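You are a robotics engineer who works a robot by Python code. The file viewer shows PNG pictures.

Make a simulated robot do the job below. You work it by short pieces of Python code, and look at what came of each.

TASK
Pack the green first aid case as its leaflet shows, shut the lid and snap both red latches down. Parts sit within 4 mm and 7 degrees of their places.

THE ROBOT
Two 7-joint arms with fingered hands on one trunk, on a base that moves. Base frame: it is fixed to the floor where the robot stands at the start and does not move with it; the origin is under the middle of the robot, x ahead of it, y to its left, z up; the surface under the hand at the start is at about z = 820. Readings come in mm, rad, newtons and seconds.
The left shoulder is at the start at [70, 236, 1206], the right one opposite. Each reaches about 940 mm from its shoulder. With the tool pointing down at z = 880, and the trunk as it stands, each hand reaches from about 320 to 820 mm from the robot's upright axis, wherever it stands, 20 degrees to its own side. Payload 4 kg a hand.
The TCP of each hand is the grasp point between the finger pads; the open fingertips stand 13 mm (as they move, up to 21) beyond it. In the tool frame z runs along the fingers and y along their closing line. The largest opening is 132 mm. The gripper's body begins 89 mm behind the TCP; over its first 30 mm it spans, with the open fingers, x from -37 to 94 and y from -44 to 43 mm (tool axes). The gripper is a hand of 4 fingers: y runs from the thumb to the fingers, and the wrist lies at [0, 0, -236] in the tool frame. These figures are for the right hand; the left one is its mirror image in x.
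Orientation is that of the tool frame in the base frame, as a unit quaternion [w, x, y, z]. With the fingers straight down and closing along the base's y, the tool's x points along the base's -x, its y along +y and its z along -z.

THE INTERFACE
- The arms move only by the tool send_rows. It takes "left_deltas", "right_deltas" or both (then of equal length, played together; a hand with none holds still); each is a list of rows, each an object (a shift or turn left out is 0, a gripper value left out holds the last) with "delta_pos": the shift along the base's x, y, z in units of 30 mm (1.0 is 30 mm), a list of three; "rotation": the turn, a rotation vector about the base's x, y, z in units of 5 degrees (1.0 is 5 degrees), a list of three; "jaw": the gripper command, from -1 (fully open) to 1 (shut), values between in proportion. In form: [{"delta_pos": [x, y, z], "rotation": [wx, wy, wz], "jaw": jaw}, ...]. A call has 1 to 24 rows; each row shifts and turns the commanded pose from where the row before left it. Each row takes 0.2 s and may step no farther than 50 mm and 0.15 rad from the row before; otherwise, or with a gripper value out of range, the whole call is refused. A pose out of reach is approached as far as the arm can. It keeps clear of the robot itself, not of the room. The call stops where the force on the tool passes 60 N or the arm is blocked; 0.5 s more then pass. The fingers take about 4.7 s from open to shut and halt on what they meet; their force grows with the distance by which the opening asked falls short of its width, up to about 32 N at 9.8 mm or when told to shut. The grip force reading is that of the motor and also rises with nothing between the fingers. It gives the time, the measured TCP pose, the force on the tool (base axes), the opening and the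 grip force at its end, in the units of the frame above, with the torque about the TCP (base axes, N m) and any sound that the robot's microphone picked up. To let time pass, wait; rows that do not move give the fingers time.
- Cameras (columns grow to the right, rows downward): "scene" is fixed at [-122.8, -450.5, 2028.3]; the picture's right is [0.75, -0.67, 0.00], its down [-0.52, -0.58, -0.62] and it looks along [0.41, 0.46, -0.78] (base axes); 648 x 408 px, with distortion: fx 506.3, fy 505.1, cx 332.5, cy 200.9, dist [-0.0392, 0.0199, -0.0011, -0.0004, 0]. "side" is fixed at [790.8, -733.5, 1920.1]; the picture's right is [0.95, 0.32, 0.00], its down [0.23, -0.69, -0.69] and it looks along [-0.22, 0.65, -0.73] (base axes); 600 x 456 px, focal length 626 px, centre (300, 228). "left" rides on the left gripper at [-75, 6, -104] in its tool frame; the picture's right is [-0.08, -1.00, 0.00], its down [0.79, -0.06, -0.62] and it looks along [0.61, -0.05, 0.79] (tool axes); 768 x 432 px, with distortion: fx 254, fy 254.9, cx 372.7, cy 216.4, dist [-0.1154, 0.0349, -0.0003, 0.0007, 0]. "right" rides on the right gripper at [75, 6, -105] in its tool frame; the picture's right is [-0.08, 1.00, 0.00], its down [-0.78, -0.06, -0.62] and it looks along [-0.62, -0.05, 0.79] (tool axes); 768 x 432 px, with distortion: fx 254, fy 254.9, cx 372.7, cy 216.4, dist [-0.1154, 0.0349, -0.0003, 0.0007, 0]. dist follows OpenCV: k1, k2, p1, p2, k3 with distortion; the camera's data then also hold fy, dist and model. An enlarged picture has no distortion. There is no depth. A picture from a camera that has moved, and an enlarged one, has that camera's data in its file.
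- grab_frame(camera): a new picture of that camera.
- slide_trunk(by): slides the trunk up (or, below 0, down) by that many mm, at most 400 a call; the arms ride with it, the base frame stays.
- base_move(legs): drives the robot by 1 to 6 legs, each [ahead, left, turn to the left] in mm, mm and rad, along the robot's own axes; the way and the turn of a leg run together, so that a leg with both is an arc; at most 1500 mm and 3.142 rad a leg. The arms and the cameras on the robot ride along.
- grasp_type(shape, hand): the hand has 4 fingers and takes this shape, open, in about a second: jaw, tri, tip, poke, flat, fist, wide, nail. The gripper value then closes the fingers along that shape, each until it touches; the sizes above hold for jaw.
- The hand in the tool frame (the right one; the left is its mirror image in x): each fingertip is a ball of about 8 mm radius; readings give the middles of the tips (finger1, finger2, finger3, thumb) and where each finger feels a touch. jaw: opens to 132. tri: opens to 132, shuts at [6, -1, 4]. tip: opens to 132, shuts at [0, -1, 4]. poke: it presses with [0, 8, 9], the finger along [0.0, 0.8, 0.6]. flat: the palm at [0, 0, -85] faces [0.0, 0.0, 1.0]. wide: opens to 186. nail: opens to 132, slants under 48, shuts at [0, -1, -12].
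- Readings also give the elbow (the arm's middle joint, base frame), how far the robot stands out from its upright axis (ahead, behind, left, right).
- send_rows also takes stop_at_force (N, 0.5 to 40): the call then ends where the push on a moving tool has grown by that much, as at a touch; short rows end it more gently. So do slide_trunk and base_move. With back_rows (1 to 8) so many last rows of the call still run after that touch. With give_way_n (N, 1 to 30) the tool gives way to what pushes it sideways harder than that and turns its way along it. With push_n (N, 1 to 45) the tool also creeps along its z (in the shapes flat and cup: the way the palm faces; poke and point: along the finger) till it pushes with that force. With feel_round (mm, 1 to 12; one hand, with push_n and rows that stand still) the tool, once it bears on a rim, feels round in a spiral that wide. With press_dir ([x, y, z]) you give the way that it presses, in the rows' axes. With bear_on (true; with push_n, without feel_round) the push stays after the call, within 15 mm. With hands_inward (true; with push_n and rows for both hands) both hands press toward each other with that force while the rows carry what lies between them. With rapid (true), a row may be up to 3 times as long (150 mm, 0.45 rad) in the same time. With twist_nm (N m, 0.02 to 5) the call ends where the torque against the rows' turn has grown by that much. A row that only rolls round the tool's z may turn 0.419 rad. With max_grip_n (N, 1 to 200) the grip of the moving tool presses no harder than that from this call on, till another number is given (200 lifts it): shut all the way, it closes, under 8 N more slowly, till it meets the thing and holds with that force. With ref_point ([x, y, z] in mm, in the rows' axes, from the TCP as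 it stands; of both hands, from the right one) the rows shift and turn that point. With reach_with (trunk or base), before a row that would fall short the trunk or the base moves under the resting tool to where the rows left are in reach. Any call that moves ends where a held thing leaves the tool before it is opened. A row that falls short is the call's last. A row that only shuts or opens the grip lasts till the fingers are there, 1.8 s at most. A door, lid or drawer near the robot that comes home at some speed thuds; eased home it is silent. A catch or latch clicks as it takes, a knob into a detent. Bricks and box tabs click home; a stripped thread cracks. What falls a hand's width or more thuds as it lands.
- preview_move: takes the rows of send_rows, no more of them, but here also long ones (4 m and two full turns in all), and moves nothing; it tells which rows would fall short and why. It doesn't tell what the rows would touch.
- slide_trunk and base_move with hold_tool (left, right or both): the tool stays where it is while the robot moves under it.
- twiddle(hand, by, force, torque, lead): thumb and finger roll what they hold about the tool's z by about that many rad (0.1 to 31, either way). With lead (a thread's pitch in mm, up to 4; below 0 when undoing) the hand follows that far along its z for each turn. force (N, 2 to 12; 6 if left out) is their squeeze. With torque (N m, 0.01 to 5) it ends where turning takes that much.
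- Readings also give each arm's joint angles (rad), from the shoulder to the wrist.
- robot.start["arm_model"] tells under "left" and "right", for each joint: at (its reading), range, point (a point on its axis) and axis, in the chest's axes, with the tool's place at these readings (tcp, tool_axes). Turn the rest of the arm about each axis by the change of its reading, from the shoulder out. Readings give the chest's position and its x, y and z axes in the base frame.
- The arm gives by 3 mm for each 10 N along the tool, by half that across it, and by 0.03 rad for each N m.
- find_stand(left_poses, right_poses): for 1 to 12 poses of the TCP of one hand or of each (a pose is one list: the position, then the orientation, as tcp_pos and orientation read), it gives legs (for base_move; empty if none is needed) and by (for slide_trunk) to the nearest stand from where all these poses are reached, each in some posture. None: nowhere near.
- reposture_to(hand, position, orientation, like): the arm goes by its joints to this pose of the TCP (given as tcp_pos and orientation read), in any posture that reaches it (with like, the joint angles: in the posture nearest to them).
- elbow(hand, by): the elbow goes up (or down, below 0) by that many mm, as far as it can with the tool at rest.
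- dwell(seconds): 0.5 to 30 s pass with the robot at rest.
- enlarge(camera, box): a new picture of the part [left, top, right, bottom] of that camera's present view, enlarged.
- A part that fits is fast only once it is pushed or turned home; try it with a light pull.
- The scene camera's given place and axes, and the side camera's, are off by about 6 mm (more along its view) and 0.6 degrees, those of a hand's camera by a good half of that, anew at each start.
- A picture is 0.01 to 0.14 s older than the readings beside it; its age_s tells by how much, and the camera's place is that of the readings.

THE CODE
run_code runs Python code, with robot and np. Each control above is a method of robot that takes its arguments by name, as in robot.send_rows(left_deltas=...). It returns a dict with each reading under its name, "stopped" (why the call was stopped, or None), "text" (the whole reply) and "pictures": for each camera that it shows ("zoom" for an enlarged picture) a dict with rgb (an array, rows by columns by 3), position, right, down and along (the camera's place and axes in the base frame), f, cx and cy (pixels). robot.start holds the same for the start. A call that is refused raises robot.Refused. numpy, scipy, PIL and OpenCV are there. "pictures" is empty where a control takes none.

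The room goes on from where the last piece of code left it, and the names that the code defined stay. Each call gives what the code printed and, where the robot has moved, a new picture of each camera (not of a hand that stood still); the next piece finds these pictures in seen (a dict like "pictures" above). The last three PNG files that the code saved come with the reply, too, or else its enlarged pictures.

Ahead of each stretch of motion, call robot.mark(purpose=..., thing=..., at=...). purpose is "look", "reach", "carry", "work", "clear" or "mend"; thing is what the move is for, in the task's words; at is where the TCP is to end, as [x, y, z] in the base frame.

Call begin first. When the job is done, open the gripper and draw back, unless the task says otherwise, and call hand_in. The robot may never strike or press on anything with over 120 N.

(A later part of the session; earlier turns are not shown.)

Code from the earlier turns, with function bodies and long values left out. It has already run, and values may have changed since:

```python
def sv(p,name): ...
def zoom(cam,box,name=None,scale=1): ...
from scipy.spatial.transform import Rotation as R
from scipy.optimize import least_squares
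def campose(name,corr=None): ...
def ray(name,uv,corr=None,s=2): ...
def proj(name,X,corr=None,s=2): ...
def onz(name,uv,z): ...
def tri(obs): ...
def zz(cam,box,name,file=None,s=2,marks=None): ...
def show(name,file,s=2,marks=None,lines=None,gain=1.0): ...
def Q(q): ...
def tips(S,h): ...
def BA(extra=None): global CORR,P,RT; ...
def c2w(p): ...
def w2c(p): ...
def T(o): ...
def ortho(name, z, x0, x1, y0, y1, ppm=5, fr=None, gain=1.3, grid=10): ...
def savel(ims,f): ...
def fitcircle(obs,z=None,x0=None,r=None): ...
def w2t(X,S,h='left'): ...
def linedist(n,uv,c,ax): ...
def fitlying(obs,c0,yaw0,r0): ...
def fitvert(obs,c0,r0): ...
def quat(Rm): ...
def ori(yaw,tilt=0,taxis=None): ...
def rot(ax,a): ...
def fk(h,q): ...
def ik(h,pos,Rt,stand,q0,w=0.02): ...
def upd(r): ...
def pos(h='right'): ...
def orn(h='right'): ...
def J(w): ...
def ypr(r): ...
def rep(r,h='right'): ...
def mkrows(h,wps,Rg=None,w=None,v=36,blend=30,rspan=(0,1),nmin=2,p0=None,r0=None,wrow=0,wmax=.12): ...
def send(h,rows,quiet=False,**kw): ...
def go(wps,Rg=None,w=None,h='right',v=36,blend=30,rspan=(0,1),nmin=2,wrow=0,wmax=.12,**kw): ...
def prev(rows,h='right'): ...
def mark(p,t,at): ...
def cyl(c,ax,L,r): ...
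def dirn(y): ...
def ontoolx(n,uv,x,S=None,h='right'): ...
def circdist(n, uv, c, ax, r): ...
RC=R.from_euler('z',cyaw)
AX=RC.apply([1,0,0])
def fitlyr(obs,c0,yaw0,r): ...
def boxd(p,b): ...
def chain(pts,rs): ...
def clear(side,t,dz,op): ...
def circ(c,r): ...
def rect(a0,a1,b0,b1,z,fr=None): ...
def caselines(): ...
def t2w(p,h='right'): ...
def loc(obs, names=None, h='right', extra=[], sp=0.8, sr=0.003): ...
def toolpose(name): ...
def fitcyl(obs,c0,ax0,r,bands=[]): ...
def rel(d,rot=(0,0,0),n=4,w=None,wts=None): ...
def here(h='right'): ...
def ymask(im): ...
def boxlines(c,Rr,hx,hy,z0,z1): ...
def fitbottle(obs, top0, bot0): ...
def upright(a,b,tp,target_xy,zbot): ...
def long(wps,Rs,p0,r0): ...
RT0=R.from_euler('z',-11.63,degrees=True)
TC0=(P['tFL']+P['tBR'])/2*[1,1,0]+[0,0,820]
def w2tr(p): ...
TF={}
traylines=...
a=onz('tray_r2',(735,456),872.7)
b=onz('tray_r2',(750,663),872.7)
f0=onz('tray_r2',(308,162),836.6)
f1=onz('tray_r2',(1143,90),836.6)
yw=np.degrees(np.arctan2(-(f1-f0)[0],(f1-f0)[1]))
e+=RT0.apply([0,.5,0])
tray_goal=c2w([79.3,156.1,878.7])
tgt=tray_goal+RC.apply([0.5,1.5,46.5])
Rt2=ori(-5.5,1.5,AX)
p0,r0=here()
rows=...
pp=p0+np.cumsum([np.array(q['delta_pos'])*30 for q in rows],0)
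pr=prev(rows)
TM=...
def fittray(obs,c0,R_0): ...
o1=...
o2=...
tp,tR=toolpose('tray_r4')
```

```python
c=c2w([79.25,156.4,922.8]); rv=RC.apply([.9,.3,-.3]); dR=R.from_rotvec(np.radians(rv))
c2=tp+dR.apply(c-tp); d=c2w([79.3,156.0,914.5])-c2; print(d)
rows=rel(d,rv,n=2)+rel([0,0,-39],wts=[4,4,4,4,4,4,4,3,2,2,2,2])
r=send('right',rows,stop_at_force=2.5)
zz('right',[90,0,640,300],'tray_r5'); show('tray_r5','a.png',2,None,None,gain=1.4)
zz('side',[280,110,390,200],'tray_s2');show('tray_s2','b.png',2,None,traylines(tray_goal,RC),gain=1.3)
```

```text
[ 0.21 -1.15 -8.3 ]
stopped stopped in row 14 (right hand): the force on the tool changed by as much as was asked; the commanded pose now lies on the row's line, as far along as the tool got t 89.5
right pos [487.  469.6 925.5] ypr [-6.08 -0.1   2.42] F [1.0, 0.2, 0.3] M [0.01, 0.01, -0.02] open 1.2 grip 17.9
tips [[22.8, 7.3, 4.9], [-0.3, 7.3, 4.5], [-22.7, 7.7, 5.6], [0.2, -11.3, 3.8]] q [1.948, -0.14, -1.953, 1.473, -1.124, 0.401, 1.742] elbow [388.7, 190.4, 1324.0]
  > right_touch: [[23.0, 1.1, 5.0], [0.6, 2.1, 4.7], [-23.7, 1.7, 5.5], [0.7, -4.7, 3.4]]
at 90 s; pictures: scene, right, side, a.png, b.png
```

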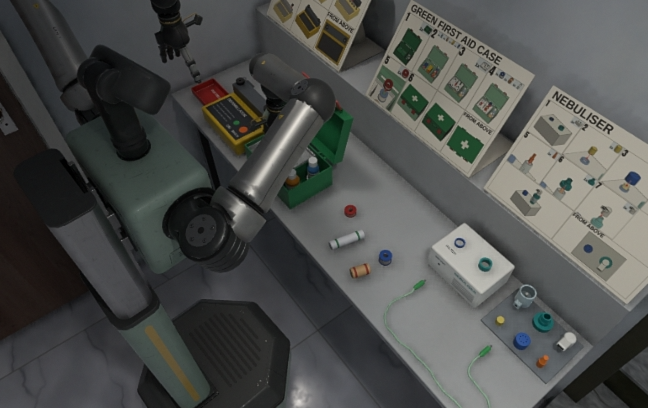

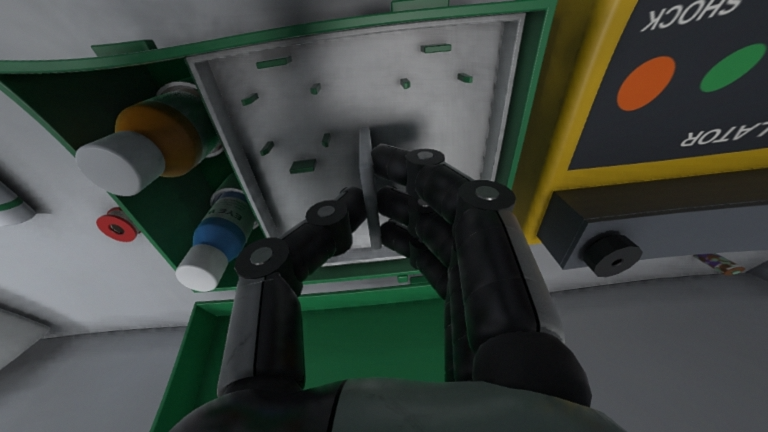

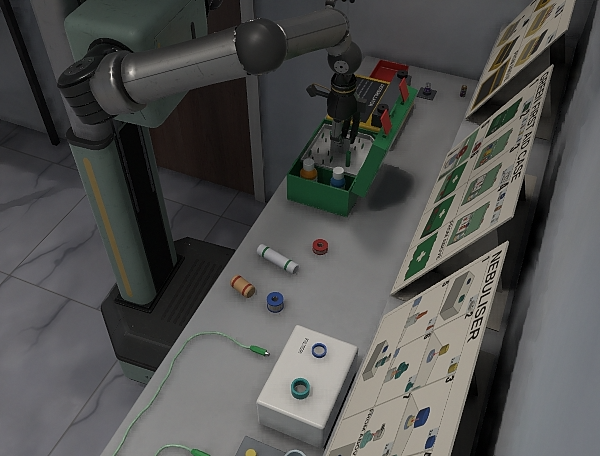

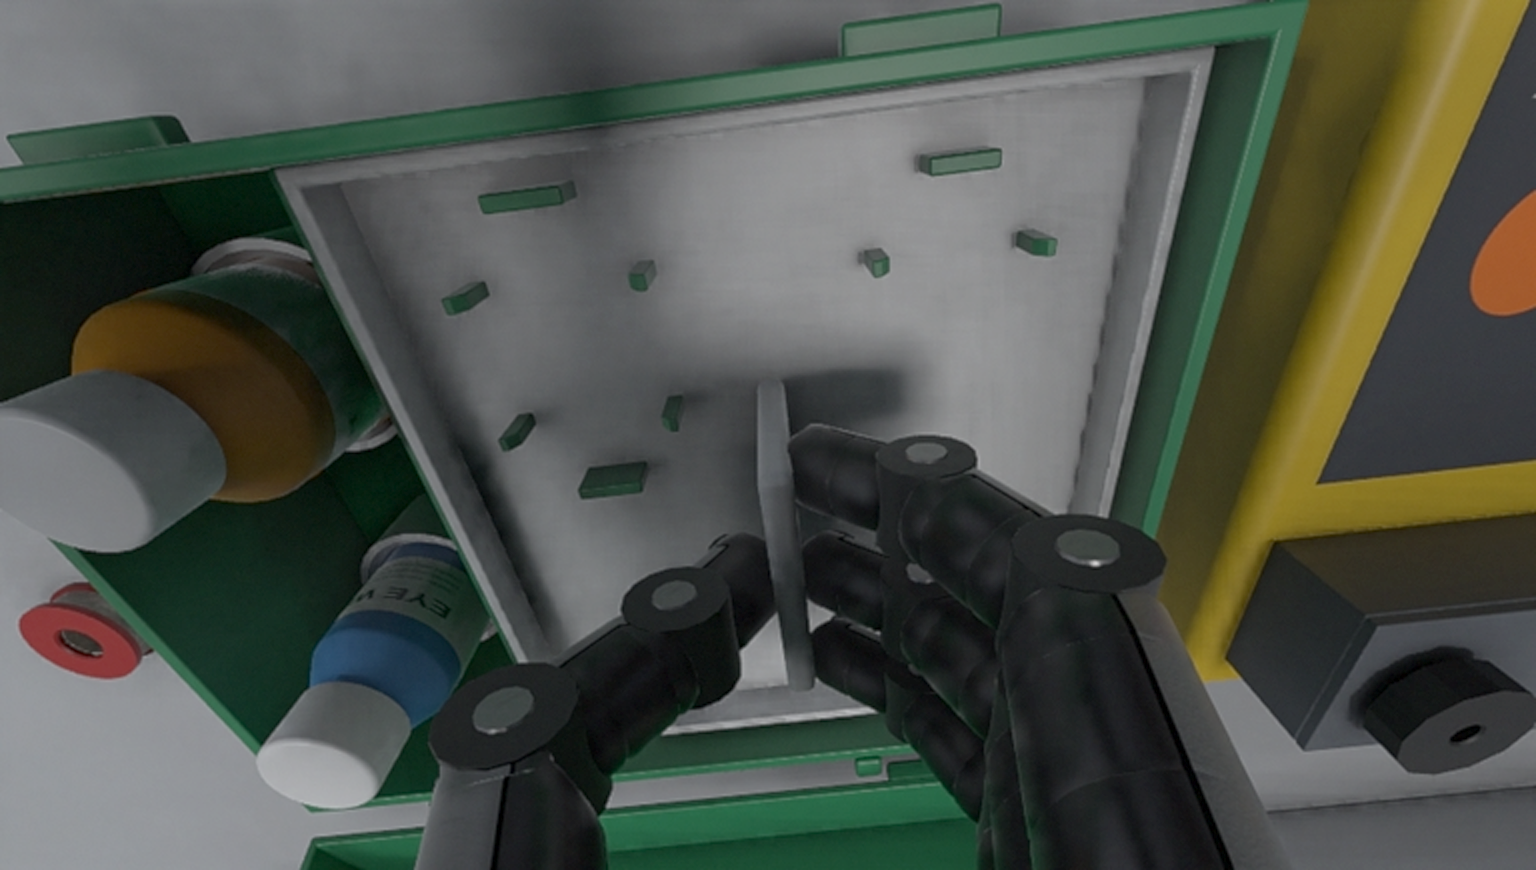

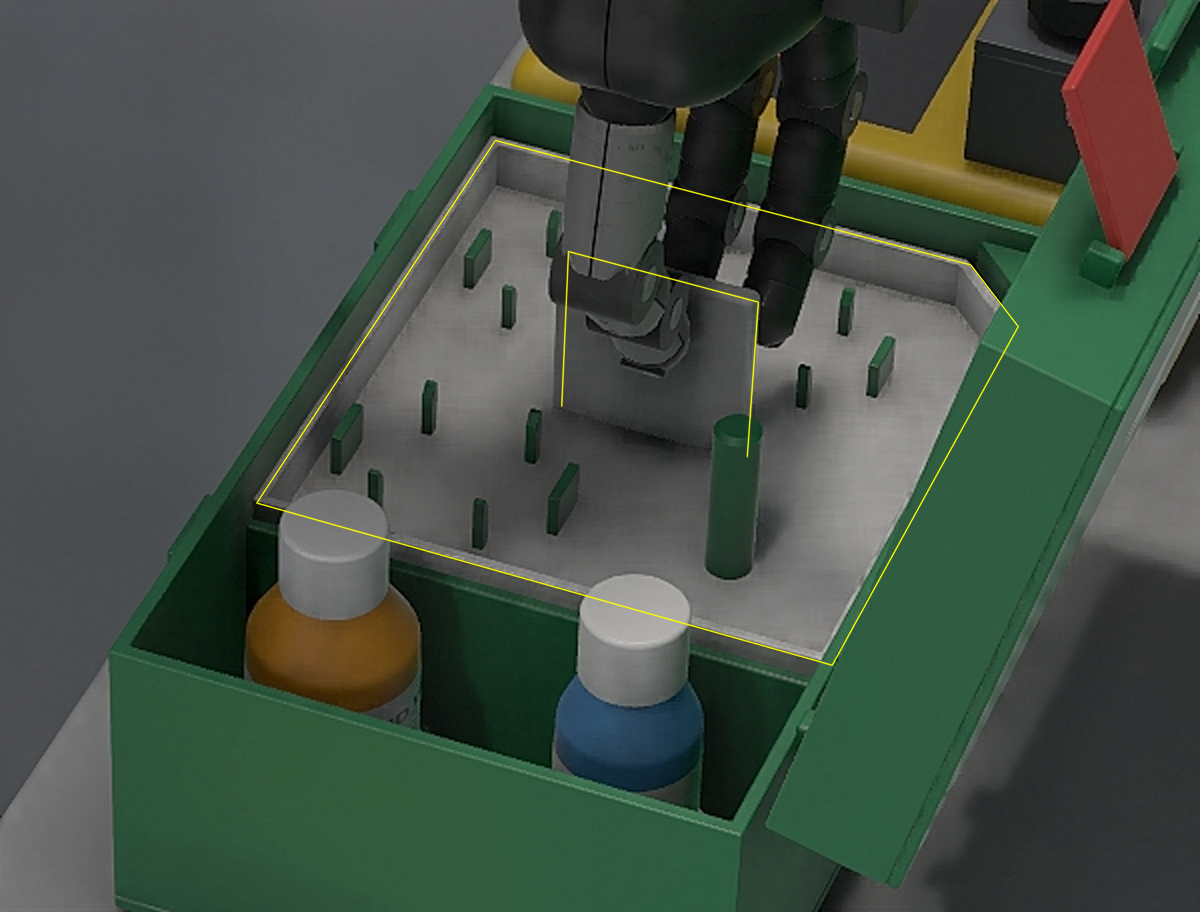

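```python
def tx(n,uv,x):
    tp,tR=toolpose(n); o,d=ray(n,uv); ot=tR.inv().apply(o-tp); dt=tR.inv().apply(d); return (ot+dt*(x-ot[0])/dt[0])[1:]
JT=[]
for w,n,a,b,c_,d_,tt,tf in [(1,'tray_r3',(621,635),(437,758),(896,482),(1071,583),(-11.3,3.8),(7.4,5)),(28,'tray_r2',(553,643),(369,777),(991,479),(1174,591),(-23,4),(21.7,4.8)),(42,'or_r1',(425,619),(175,814),(1125,390),(1371,550),(-31,3),(28.8,4.9)),(62,'film_r1',(340,467),(97,678),(1196,227),(1438,401),(-40.9,3),(38.7,5.1))]:
    row=np.concatenate([[w],tt,tx(n,a,10.5),tx(n,b,11.5),tf,tx(n,c_,31.9),tx(n,d_,33)]); JT.append(row); print(row)
JT=np.array(JT)
def handpts(w,wout=None):
    def g(w): return np.array([np.interp(w,JT[:,0],JT[:,i]) for i in range(1,13)]).reshape(6,2)
    out=[];rr=[];nm=[]
    for name,x,idx,rs,ww in [('th',0,[0,1,2],[9.2,10,11],w),('f2',0,[3,4,5],[8.1,9,10],w),('f1',23,[3,4,5],[8.1,9,10],wout or w),('f3',-23,[3,4,5],[8.1,9,10],wout or w)]:
        j=g(ww); p,r=chain([np.r_[x,j[i]] for i in idx],rs); out.append(p); rr.append(r); nm+=[name]*len(r)
    return np.vstack(out),np.concatenate(rr),np.array(nm)
BOX={'handle':(-25.3,25.3,-3,3,0,53),'floor':(-80,80,-80,80,0,3.5),'twL':(-75,75,76,79,0,16.6),'twR':(-75,75,-79,-76,0,16.6),'twF':(-75,-72.5,-79,79,0,16.6),'twB':(72.5,75,-79,79,0,16.6),
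'wL':(-80,80,80,84,0,28.7),'wF':(-80,-76,-160,84,0,28.7),'wB':(76.3,80,-160,84,0,28.7),'cap1':(-50,-25,-131,-105,0,51),'cap2':(25,51,-131,-105,0,51)}
for k in ['wFL','wFR','wBL','wBR','nFL','nFR','nBL','nBR']: v=TF[k]; BOX[k]=(v[0]-1.5,v[0]+1.5,v[1]-2,v[1]+2,0,v[2])
BOX['nsB']=(-10,-7,-48,-32,0,15)
def clr(c,Rr,obj_t,w,wout=None,extra={},top=3):
    p,r,nm=handpts(w,wout); q=np.array(c)+Rr.apply(p-obj_t); res=[]
    for k,b in {**BOX,**extra}.items():
        lo=np.array(b[0::2]);hi=np.array(b[1::2]); d=np.linalg.norm(np.maximum(np.maximum(lo-q,q-hi),0),axis=1)-r; i=d.argmin(); res.append((round(float(d[i]),1),k,str(nm[i])))
    return sorted(res)[:top]
def ori2(yaw,roll,pitch): return R.from_euler('x',roll,degrees=True)*R.from_euler('y',pitch,degrees=True)*ori(yaw)
best=[]
for off in (0,20,23,26):
  for roll in (-10,-5,0,5,10,15):
    for pitch in (0,-5,-10):
        a=clr([-8.6,40.2,16.5+1],ori2(0,roll,pitch),np.array([-off,-1,8.5]),31); best.append((a[0][0],off,roll,pitch,a))
for b in sorted(best,key=lambda x:-x[0])[:10]: print(b)
print('tan')
for roll in (-5,0,5,10): print(roll,clr([-37.7,-39.8,18.5],ori2(180,roll,0),np.array([0,-1,9]),36,top=6))
print('blue')
for yaw in (70,80,90,100): print(yaw,clr([35.3,-40,3.5],ori2(yaw,0,0),np.array([0,-1,19.5]),43,top=4))
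```

```text
[  1.   -11.3    3.8  -20.53 -15.61 -41.08 -41.91   7.4    5.    23.   -12.08  36.49 -42.4 ]
[ 28.   -23.     4.   -31.45 -16.61 -49.09 -44.64  21.7    4.8   36.13 -13.33  46.   -45.11]
[ 42.   -31.     3.   -37.01 -17.07 -52.78 -46.66  28.8    4.9   41.92 -14.04  49.49 -46.47]
[ 62.   -40.9    3.   -44.55 -18.3  -56.88 -49.36  38.7    5.1   49.97 -15.62  53.97 -48.81]
(1.5, 26, 10, -5, [(1.5, 'handle', 'th'), (1.8, 'wL', 'f1'), (2.6, 'wFL', 'f1')])
(1.0, 26, 15, -5, [(1.0, 'floor', 'th'), (1.4, 'handle', 'th'), (3.5, 'wFL', 'f1')])
(-0.7, 23, 10, -10, [(-0.7, 'wL', 'f1'), (-0.3, 'wFL', 'f1'), (0.6, 'handle', 'th')])
(-0.7, 23, 15, -10, [(-0.7, 'floor', 'th'), (0.2, 'wFL', 'f1'), (0.4, 'handle', 'th')])
(-0.9, 26, 5, -5, [(-0.9, 'wL', 'f1'), (1.7, 'handle', 'th'), (1.9, 'wFL', 'f1')])
(-1.0, 26, 10, -10, [(-1.0, 'wL', 'f1'), (0.8, 'floor', 'th'), (1.7, 'twL', 'f1')])
(-1.0, 26, 15, 0, [(-1.0, 'handle', 'th'), (3.2, 'floor', 'th'), (4.9, 'wFR', 'th')])
(-1.1, 26, 0, 0, [(-1.1, 'handle', 'th'), (-0.9, 'wL', 'f2'), (2.6, 'wFL', 'f1')])
(-1.1, 26, 10, 0, [(-1.1, 'handle', 'th'), (4.6, 'wFL', 'f1'), (4.6, 'wL', 'f2')])
(-1.2, 26, 5, 0, [(-1.2, 'handle', 'th'), (2.0, 'wL', 'f2'), (3.5, 'wFL', 'f1')])
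tan
-5 [(2.0, 'handle', 'th'), (4.4, 'nFR', 'f3'), (4.6, 'nBR', 'f1'), (4.9, 'twR', 'f2'), (5.4, 'nBL', 'th'), (5.6, 'nFL', 'th')]
0 [(2.1, 'handle', 'th'), (3.1, 'twR', 'f2'), (3.4, 'nFR', 'f3'), (3.6, 'nBR', 'f1'), (5.2, 'twF', 'f3'), (5.9, 'nBL', 'th')]
5 [(1.1, 'twR', 'f1'), (2.5, 'handle', 'th'), (2.6, 'nFR', 'f3'), (2.9, 'nBR', 'f1'), (4.3, 'twF', 'f3'), (6.7, 'nBL', 'th')]
10 [(-1.1, 'twR', 'f2'), (2.2, 'nFR', 'f3'), (2.4, 'nBR', 'f1'), (2.5, 'cap1', 'f2'), (3.8, 'twF', 'f3'), (3.9, 'handle', 'th')]
blue
70 [(-9.5, 'handle', 'f3'), (-0.8, 'nsB', 'f1'), (-0.0, 'twB', 'th'), (-0.0, 'wB', 'th')]
80 [(-3.2, 'handle', 'f3'), (-1.5, 'wB', 'th'), (-1.3, 'twB', 'th'), (3.8, 'nsB', 'f2')]
90 [(-2.0, 'wB', 'th'), (-1.7, 'twB', 'th'), (3.4, 'nsB', 'f2'), (4.5, 'handle', 'f3')]
100 [(-1.5, 'wB', 'th'), (-1.3, 'twB', 'th'), (0.1, 'twR', 'f1'), (3.8, 'nsB', 'f2')]
at 90 s; pictures: none, as the robot has not moved
```

```python
for dz in (1,3,6,9):
    best=[]
    for off in (0,22,24,26):
      for roll in (-10,-7,-4,0,3,6,9,12):
        for pitch in (0,-3,-6):
            a=clr([-8.6,40.2,16.5+dz],ori2(0,roll,pitch),np.array([-off,-1,8.5]),30); best.append((a[0][0],off,roll,pitch,a))
    print(dz); 
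    for b in sorted(best,key=lambda x:-x[0])[:3]: print('  ',b)
    print('  centred',sorted([b for b in best if b[1]==0],key=lambda x:-x[0])[0])
for hz in (19.5,22,25):
    print(hz,[(yaw,min(clr([35.3,-40,3.5],ori2(yaw,0,0),np.array([0,-1,hz]),39)[0],clr([35.3,-40,3.5],ori2(yaw,0,0),np.array([0,-1,hz]),31,6)[0])[:2]) for yaw in (85,90,95,100,110,120,135,225,240,270,300,315)])
print('red',clr([35.3,-40,29.5],ori2(90,0,0),np.array([0,-1,14]),41,extra={'tan':(-64,-11.7,-55,-25,0,33.5)}))
zz('side',[250,280,300,318],'bl_s'); show('bl_s','a.png',2,[P['blue']],gain=1.3)
zz('side',[215,232,365,346],'parts_side2'); zz('scene',[320,215,420,290],'parts_scene2')
c,ax=fitcyl({'parts_side':[(425,119),(606,222),(384,202),(562,306)],'parts_scene':[(218,292),(397,225),(247,368),(425,300)],'parts_right':[(760,202),(690,376),(828,223),(749,395)]},[441,124,833],dirn(-17.5),13)
wF=onz('parts_scene',(176,351),832.8); wB=onz('parts_side',(646,301),832.8); print(c,ax,wF,wB,np.linalg.norm(wB-wF),np.degrees(np.arctan2(*(wB-wF)[[1,0]])))
nF=onz('parts_scene',(354,589),834.8); nB=onz('parts_side',(289,487),834.8); print(nF,nB,np.linalg.norm(nB-nF),np.degrees(np.arctan2(*(nB-nF)[[1,0]])))
L=cyl((wF+wB)/2,wB-wF,100,13)+cyl((nF+nB)/2,nB-nF,48,15)
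show('parts_side2','b.png',2,None,L); show('parts_scene2','c.png',2,None,L)
```

```text
1
   (1.8, 26, 12, -6, [(1.8, 'floor', 'th'), (2.0, 'handle', 'th'), (2.3, 'wFL', 'f1')])
   (1.1, 26, 9, -6, [(1.1, 'wL', 'f1'), (1.8, 'wFL', 'f1'), (2.0, 'handle', 'th')])
   (0.7, 26, 6, -3, [(0.7, 'handle', 'th'), (1.2, 'wL', 'f1'), (2.3, 'wFL', 'f1')])
  centred (-5.0, 0, -7, 0, [(-5.0, 'wL', 'f2'), (-4.6, 'handle', 'th'), (1.2, 'twL', 'f2')])
3
   (2.0, 26, 9, -6, [(2.0, 'handle', 'th'), (2.1, 'wL', 'f1'), (2.7, 'wFL', 'f1')])
   (2.0, 26, 12, -6, [(2.0, 'handle', 'th'), (3.3, 'wFL', 'f1'), (3.5, 'wL', 'f1')])
   (0.7, 26, 3, -3, [(0.7, 'handle', 'th'), (0.7, 'wL', 'f1'), (2.7, 'wFL', 'f1')])
  centred (-3.7, 0, -7, 0, [(-3.7, 'handle', 'th'), (-3.5, 'wL', 'f2'), (2.6, 'twL', 'f2')])
6
   (2.1, 26, 6, -6, [(2.1, 'handle', 'th'), (2.3, 'wL', 'f1'), (3.7, 'wFL', 'f1')])
   (2.0, 26, 9, -6, [(2.0, 'handle', 'th'), (3.7, 'wL', 'f1'), (4.5, 'wFL', 'f1')])
   (2.0, 26, 12, -6, [(2.0, 'handle', 'th'), (4.8, 'wFR', 'th'), (5.0, 'wL', 'f1')])
  centred (-2.4, 0, -7, 0, [(-2.4, 'handle', 'th'), (-1.3, 'wL', 'f2'), (4.8, 'twL', 'f2')])
9
   (2.2, 26, 3, -6, [(2.2, 'handle', 'th'), (2.6, 'wL', 'f1'), (4.9, 'wFL', 'f1')])
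   (2.1, 26, 6, -6, [(2.1, 'handle', 'th'), (3.9, 'wL', 'f1'), (5.8, 'wFL', 'f1')])
   (2.0, 26, 9, -6, [(2.0, 'handle', 'th'), (5.2, 'wL', 'f1'), (6.6, 'wFR', 'th')])
  centred (-0.8, 0, -10, 0, [(-0.8, 'wL', 'f2'), (1.1, 'handle', 'th'), (5.9, 'twL', 'f2')])
19.5 [(85, (-0.2, 'wB')), (90, (-0.3, 'wB')), (95, (-0.2, 'wB')), (100, (0.2, 'wB')), (110, (-3.1, 'twR')), (120, (-5.6, 'twR')), (135, (-6.6, 'twR')), (225, (-8.6, 'wB')), (240, (-8.6, 'wB')), (270, (-4.5, 'wB')), (300, (-8.6, 'wB')), (315, (-8.6, 'wB'))]
22 [(85, (0.7, 'handle')), (90, (0.6, 'wB')), (95, (0.7, 'wB')), (100, (1.0, 'wB')), (110, (-1.9, 'twR')), (120, (-3.6, 'twR')), (135, (-4.1, 'twR')), (225, (-7.9, 'wB')), (240, (-8.1, 'wB')), (270, (-3.0, 'wB')), (300, (-8.1, 'wB')), (315, (-7.9, 'wB'))]
25 [(85, (0.9, 'handle')), (90, (1.6, 'wB')), (95, (1.7, 'wB')), (100, (2.0, 'wB')), (110, (0.4, 'twR')), (120, (-0.8, 'twR')), (135, (-1.1, 'twR')), (225, (-6.3, 'wB')), (240, (-6.5, 'wB')), (270, (-1.1, 'wB')), (300, (-6.5, 'wB')), (315, (-6.3, 'wB'))]
red [(5.2, 'handle', 'f3'), (7.3, 'wB', 'th'), (9.1, 'tan', 'f2')]
res [ 0.   0.3  0.5  0.4  0.6  0.4  0.2  0.2  0.1 -0.2  0.1 -0.3]
[441.03 124.09 830.19] [ 0.95 -0.31 -0.  ] [392.13 138.65 832.8 ] [490.26 106.04 832.8 ] 103.40865546991832 -18.382985660337656
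[373.17  33.78 834.8 ] [420.77  12.19 834.8 ] 52.2704504869864 -24.403831305681173
at 90 s; pictures: a.png, b.png, c.png
```

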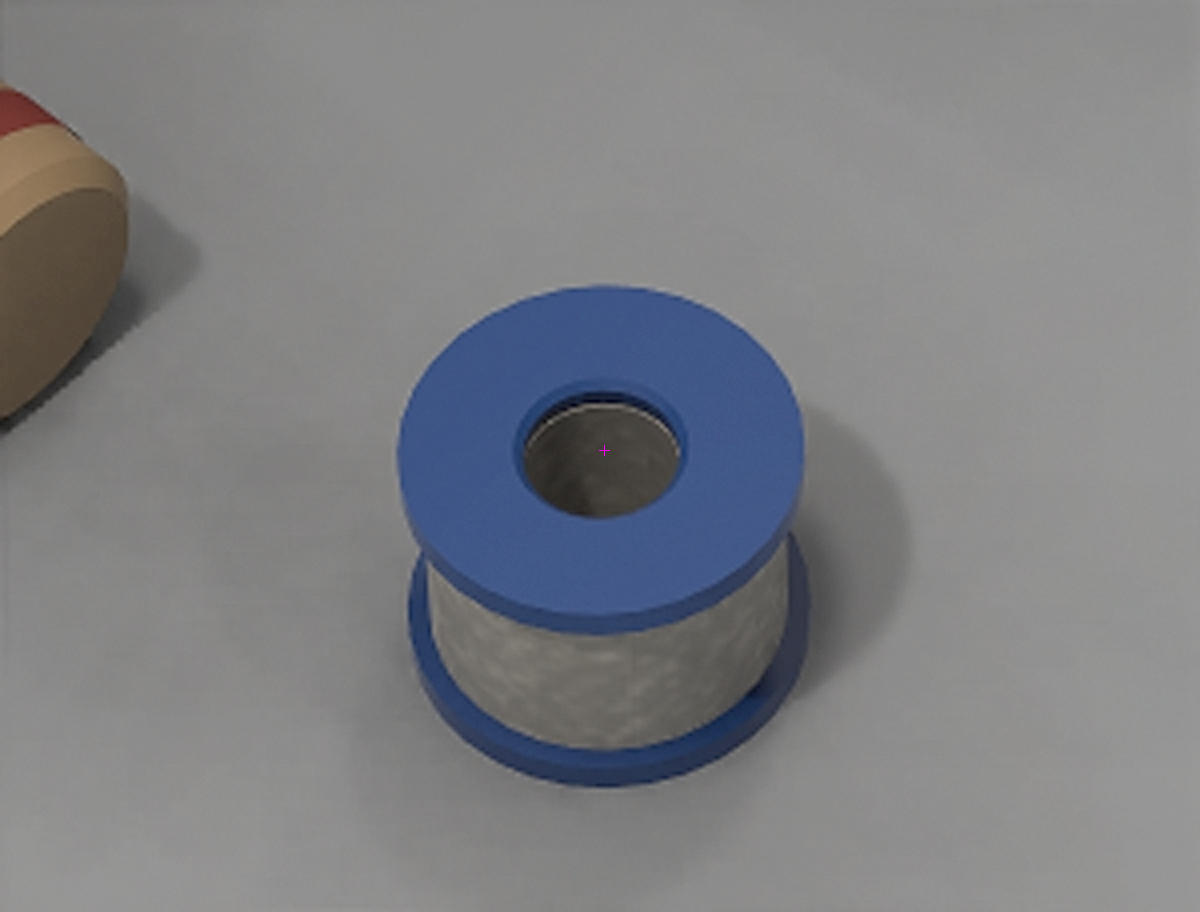

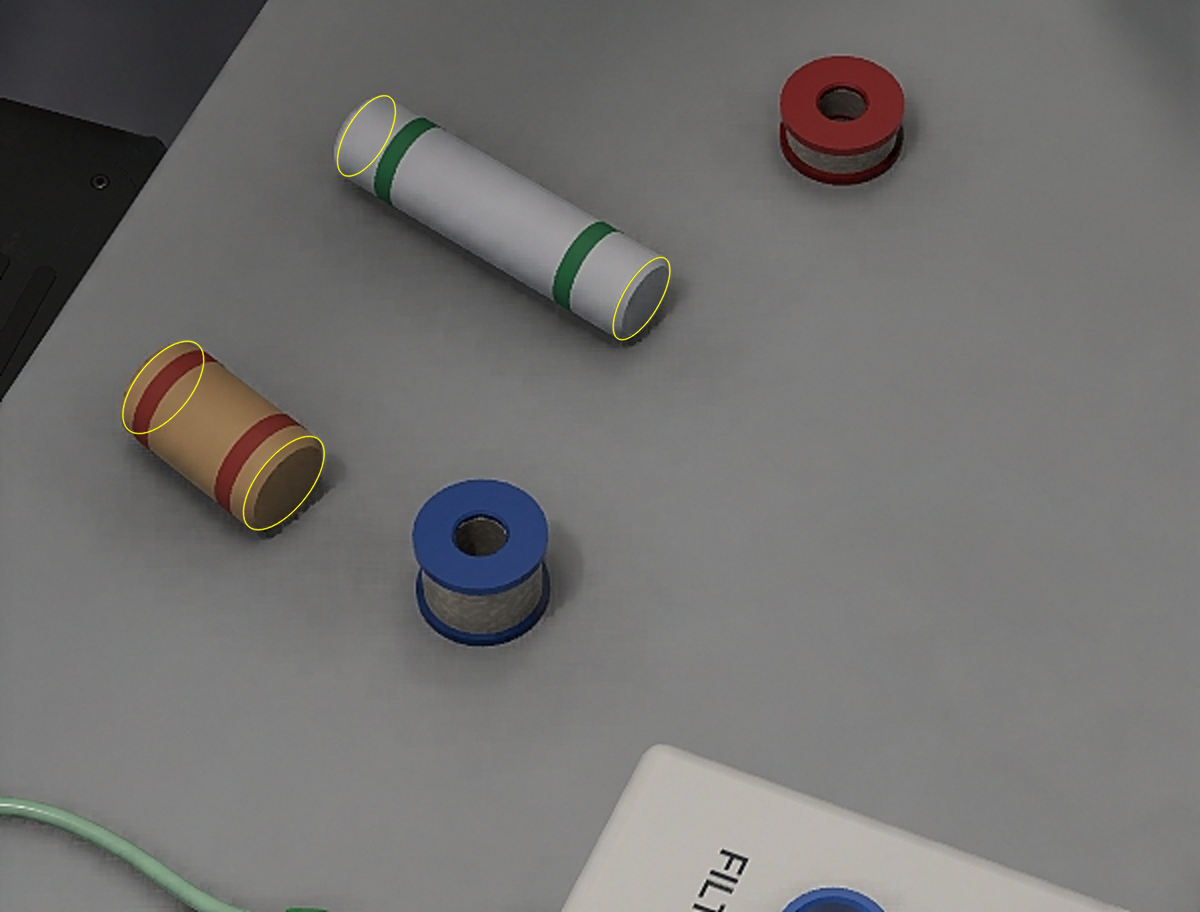

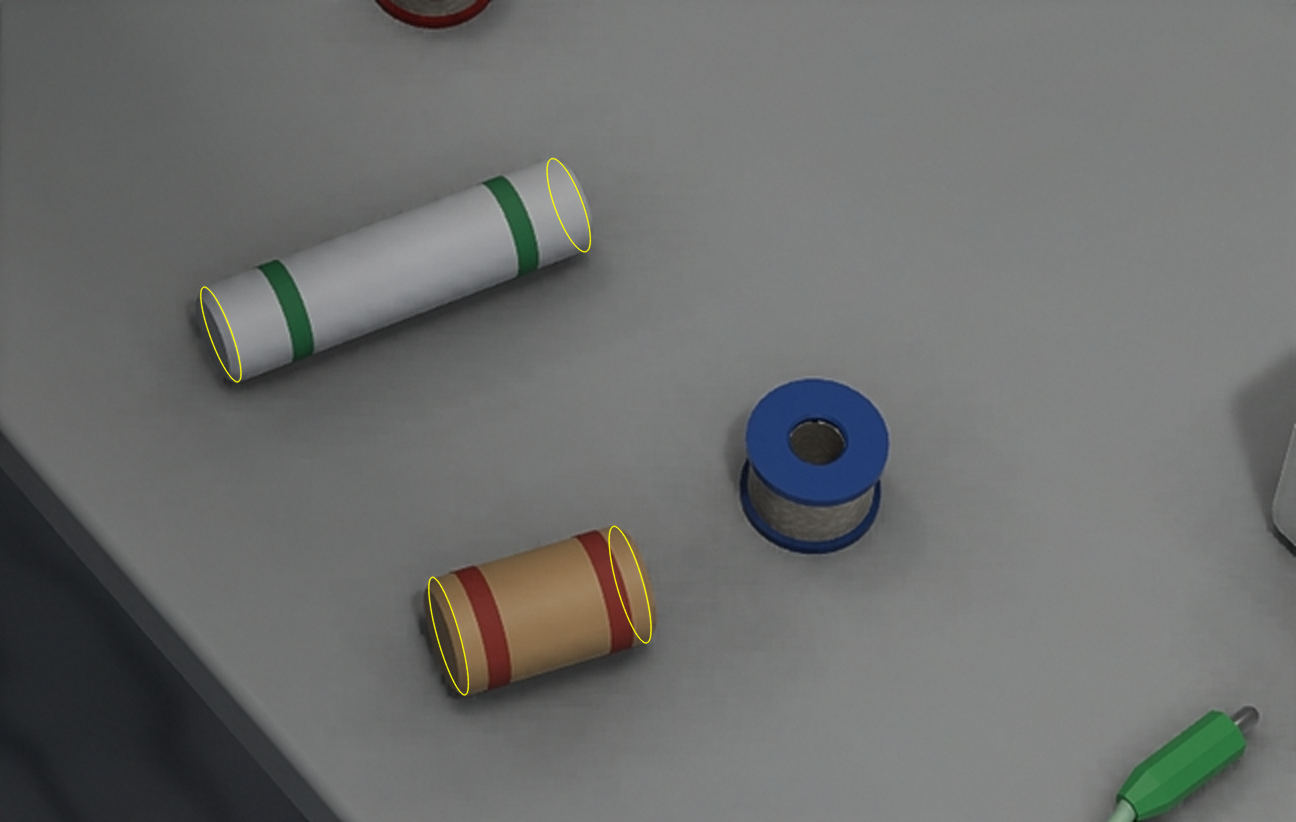

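```python
p0,r0=here()
mark('clear','tray',p0+[0,0,30])
r=send('right',[{'jaw':J(20)},{'jaw':J(20)}]+rel([0,0,28],wts=[1,2,2]),quiet=True)
assert not r['stopped']
wc=np.array([441.2,122.5,832.8]); wy=-18.2
Rw=R.from_euler('z',wy,degrees=True)*ori2(0,0,-4)
wg=wc-26*dirn(wy)-Rw.apply([0,-.7,8.5])
mark('reach','white bandage roll',wg)
p0,r0=here()
rows=mkrows('right',[p0+[0,-12,20],[440,250,968],wg+[0,0,75],wg+[0,0,27]],Rw,w=46,blend=[12,60,40],wrow=1,v=38,p0=p0,r0=r0)
pr=prev(rows)
if 'every row' in pr['text']:
    r=send('right',rows)
    zz('right',[220,50,540,290],'w_r1'); show('w_r1','a.png',2,None,cyl(wc,dirn(wy),100,13),gain=1.2)
    zz('side',[290,115,380,190],'tin_s');show('tin_s','b.png',2,None,None,gain=1.3)
    zz('scene',[235,115,343,185],'tin_c');show('tin_c','c.png',2,None,None,gain=1.3)
```

```text
14 every row is in reach
right fingertips at the last pose, as now bent (base frame): [[401.0, 156.0, 862.0], [423.0, 149.0, 863.0], [444.0, 142.0, 865.0], [411.0, 113.0, 864.0]]
stopped None t 96.0
right pos [416.8 130.8 867.4] ypr [-18.2   -3.77   0.37] F [0.9, 0.5, 0.3] M [0.0, 0.0, -0.02] open 45.4 grip 0.2
tips [[22.8, 31.0, 6.1], [-0.6, 30.8, 4.7], [-22.8, 31.3, 4.6], [-0.4, -33.0, 3.9]] q [1.967, 0.78, -2.164, 2.265, -1.164, -0.045, 1.719] elbow [321.9, -114.0, 1292.9]
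at 96 s; pictures: scene, right, side, a.png, b.png, c.png
```

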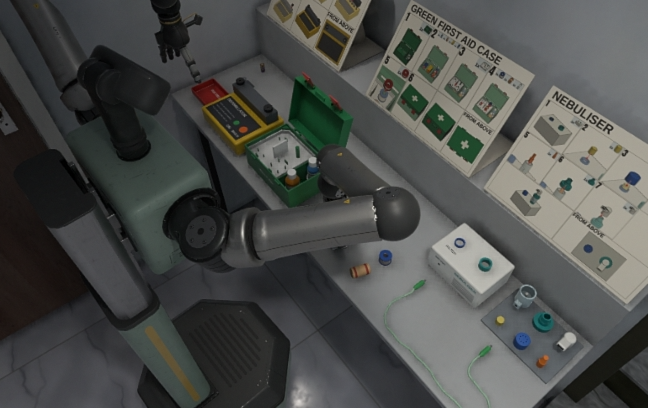

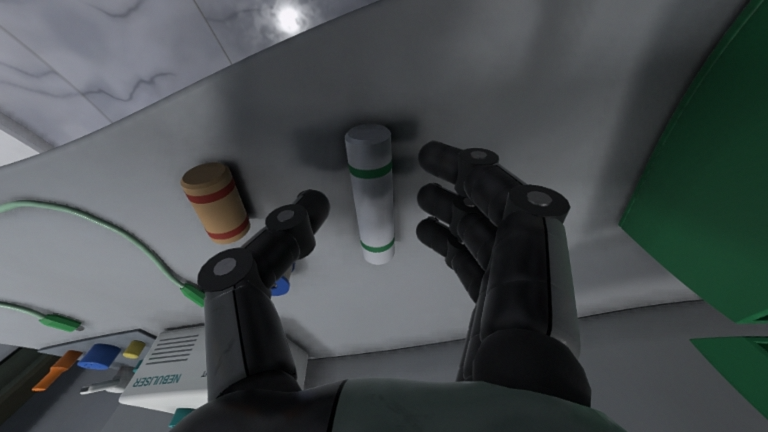

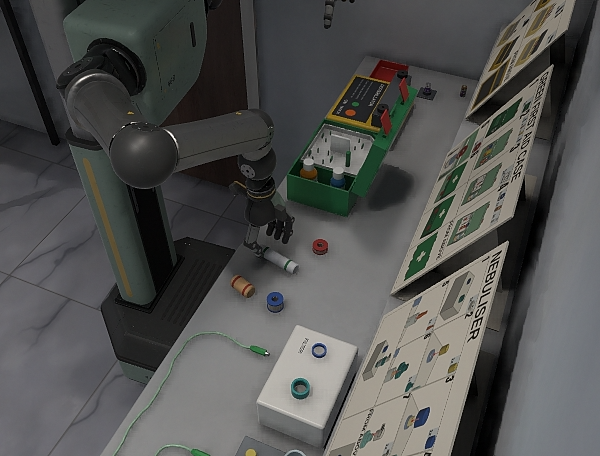

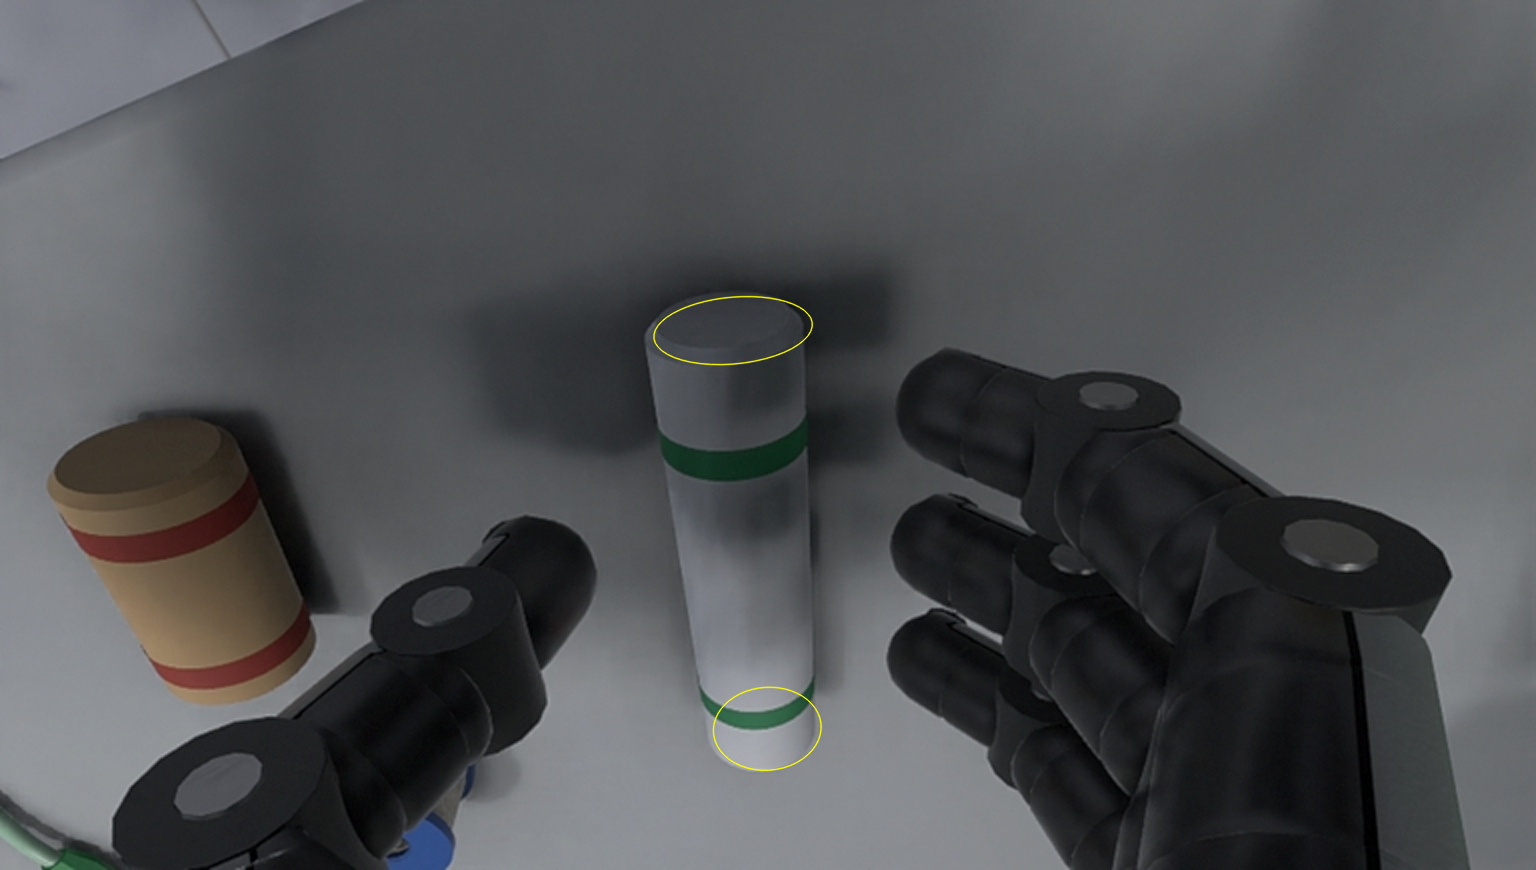

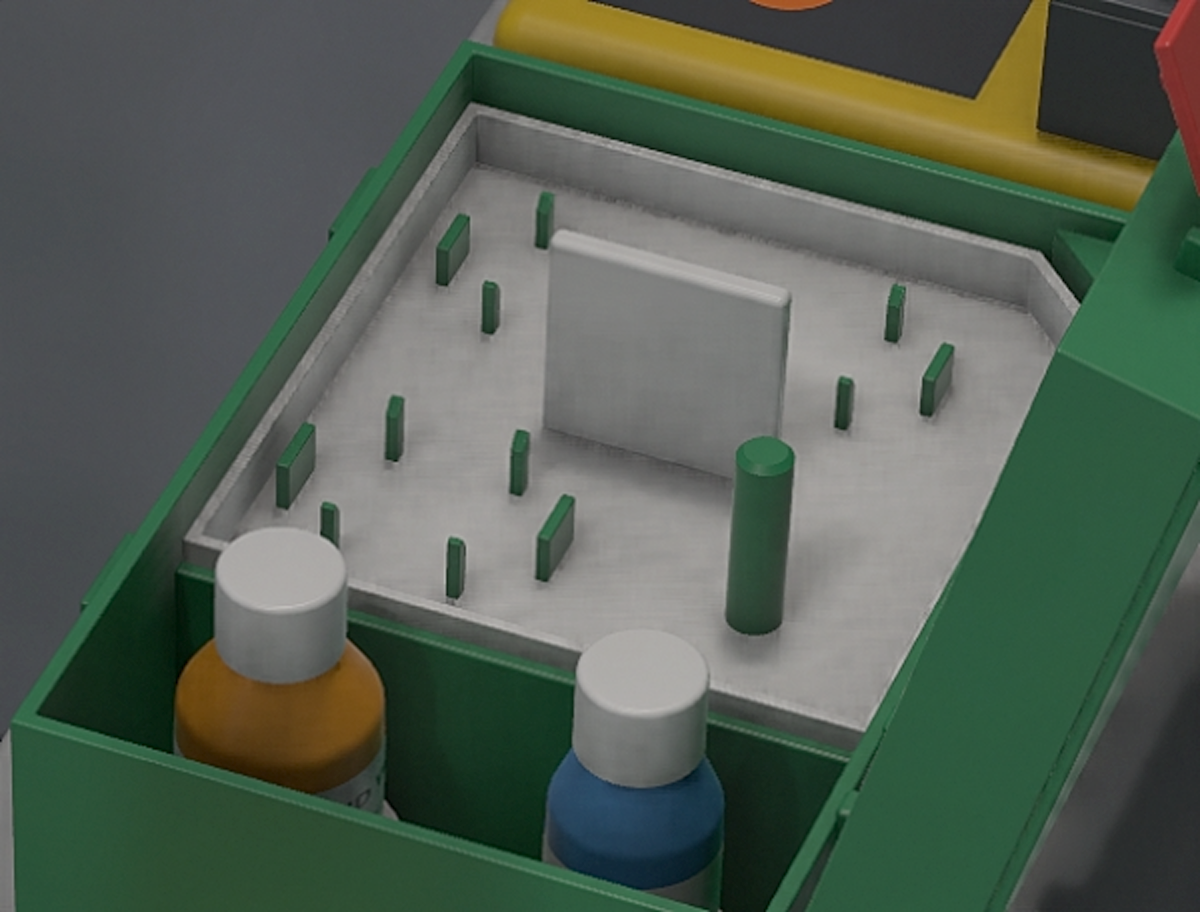

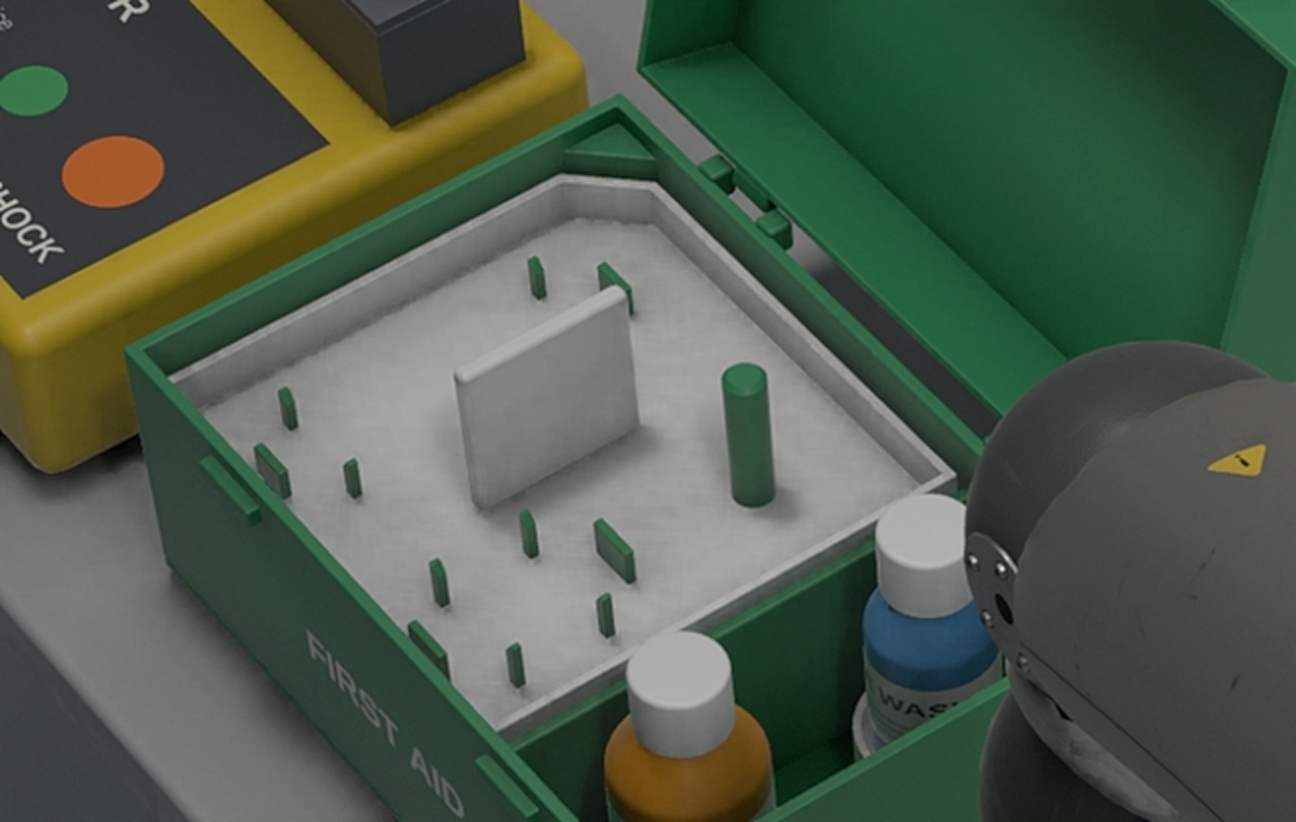

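```python
G={}
for k,(a,b) in {'wFL':((547,195),(285,390)),'wFR':((491,283),(351,461)),'wBL':((898,287),(535,260)),'nFL':((396,398),(437,562)),'nFR':((330,505),(514,646)),'nBL':((521,433),(527,513)),'nBR':((456,540),(604,596)),'post':((766,451),(744,374)),'hF':((561,233),(461,375)),'hB':((786,293),(622,289)),'nsBL':((571,496),(599,521)),'nsBR':((542,540),(630,555)),'wsFL':((466,215),(259,446)),'wsFR':((440,250),(284,474))}.items():
    X,e=tri({'tin_s':a,'tin_c':b}); G[k]=X; P['t_'+k]=X; print(k,w2c(X),w2c(X)-TF[k],e)
tp,tR=toolpose('w_r1')
c,ax=fitcyl({'w_r1':[(647,350),(660,440),(699,690),(803,340),(807,430),(814,685)]},wc,dirn(wy),13); 
sh=onz('w_r1',(725,331),832.8)-onz('w_r1',(733,330),832.8); print(sh,c,tp,wg)
rows=mkrows('right',[wg+sh+.5*dirn(wy)],Rw,v=14,p0=(tp*2+pos())/3,r0=tR)+[{'jaw':J(12)},{'jaw':J(12)}]
r=send('right',rows,max_grip_n=12)
zz('right',[220,50,540,290],'w_r2'); show('w_r2','a.png',2,None,cyl(wc,dirn(wy),100,13),gain=1.3)
```

```text
wFL [ 30.28 212.31 895.57] [ 78.94 155.87 879.31] [0.1, 0.1]
wFR [ 30.22 179.94 895.3 ] [ 78.87 155.47 880.06] [0.0, 0.0]
wBL [110.3  212.15 895.74] [ 78.94 155.96 879.3 ] [0.1, 0.1]
nFL [ 27.24 133.77 897.89] [ 78.98 155.77 879.18] [0.1, 0.1]
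nFR [ 27.24  98.07 896.75] [ 79.06 155.73 879.59] [0.0, 0.0]
nBL [ 55.34 133.76 897.83] [ 79.09 155.61 879.27] [0.0, 0.0]
nBR [ 55.21  98.08 896.82] [ 78.99 155.71 879.8 ] [0.0, 0.0]
post [114.46 116.34 926.21] [ 79.25 156.59 879.88] [0.2, 0.2]
hF [ 53.68 156.69 932.41] [ 78.82 156.17 879.73] [0.5, 0.5]
hB [103.53 155.63 933.58] [ 79.32 155.05 880.92] [0.2, 0.2]
nsBL [ 70.58 123.42 893.75] [ 79.09 155.71 879.78] [0.1, 0.1]
nsBR [ 70.14 108.4  893.68] [ 78.96 155.67 878.44] [0.0, 0.0]
wsFL [ 15.35 202.52 892.23] [ 78.78 155.91 879.46] [0.3, 0.3]
wsFR [ 14.84 189.2  892.57] [ 78.83 155.7  878.01] [0.0, 0.0]
res [-0.1  0.1 -0.  -0.1  0.1 -0. ]
[-0.35 -1.28  0.  ] [440.73 121.17 834.1 ] [415.93 130.7  868.1 ] [416.16 131.47 841.28]
stopped None t 98.1
right pos [416.  129.6 841.6] ypr [-18.2   -3.77   0.37] F [-0.5, -0.1, -0.5] M [-0.02, -0.02, 0.02] open 22.0 grip 11.5
tips [[23.1, 17.8, 4.5], [-0.4, 19.5, 5.2], [-23.4, 18.7, 4.8], [0.0, -20.3, 2.1]] q [1.899, 0.768, -2.183, 2.236, -1.131, -0.11, 1.698] elbow [326.7, -109.0, 1276.9]
  > left_mean force: [-0.03, 0.0, 0.34]
  > right_mean force: [-0.33, -0.03, -0.19]
  > right_touch: [[23.6, 11.3, 5.2], [-0.1, 12.7, 5.9], [-22.3, 13.1, 7.1], [-0.1, -13.5, 5.5]]
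at 98 s; pictures: scene, right, side, a.png
```

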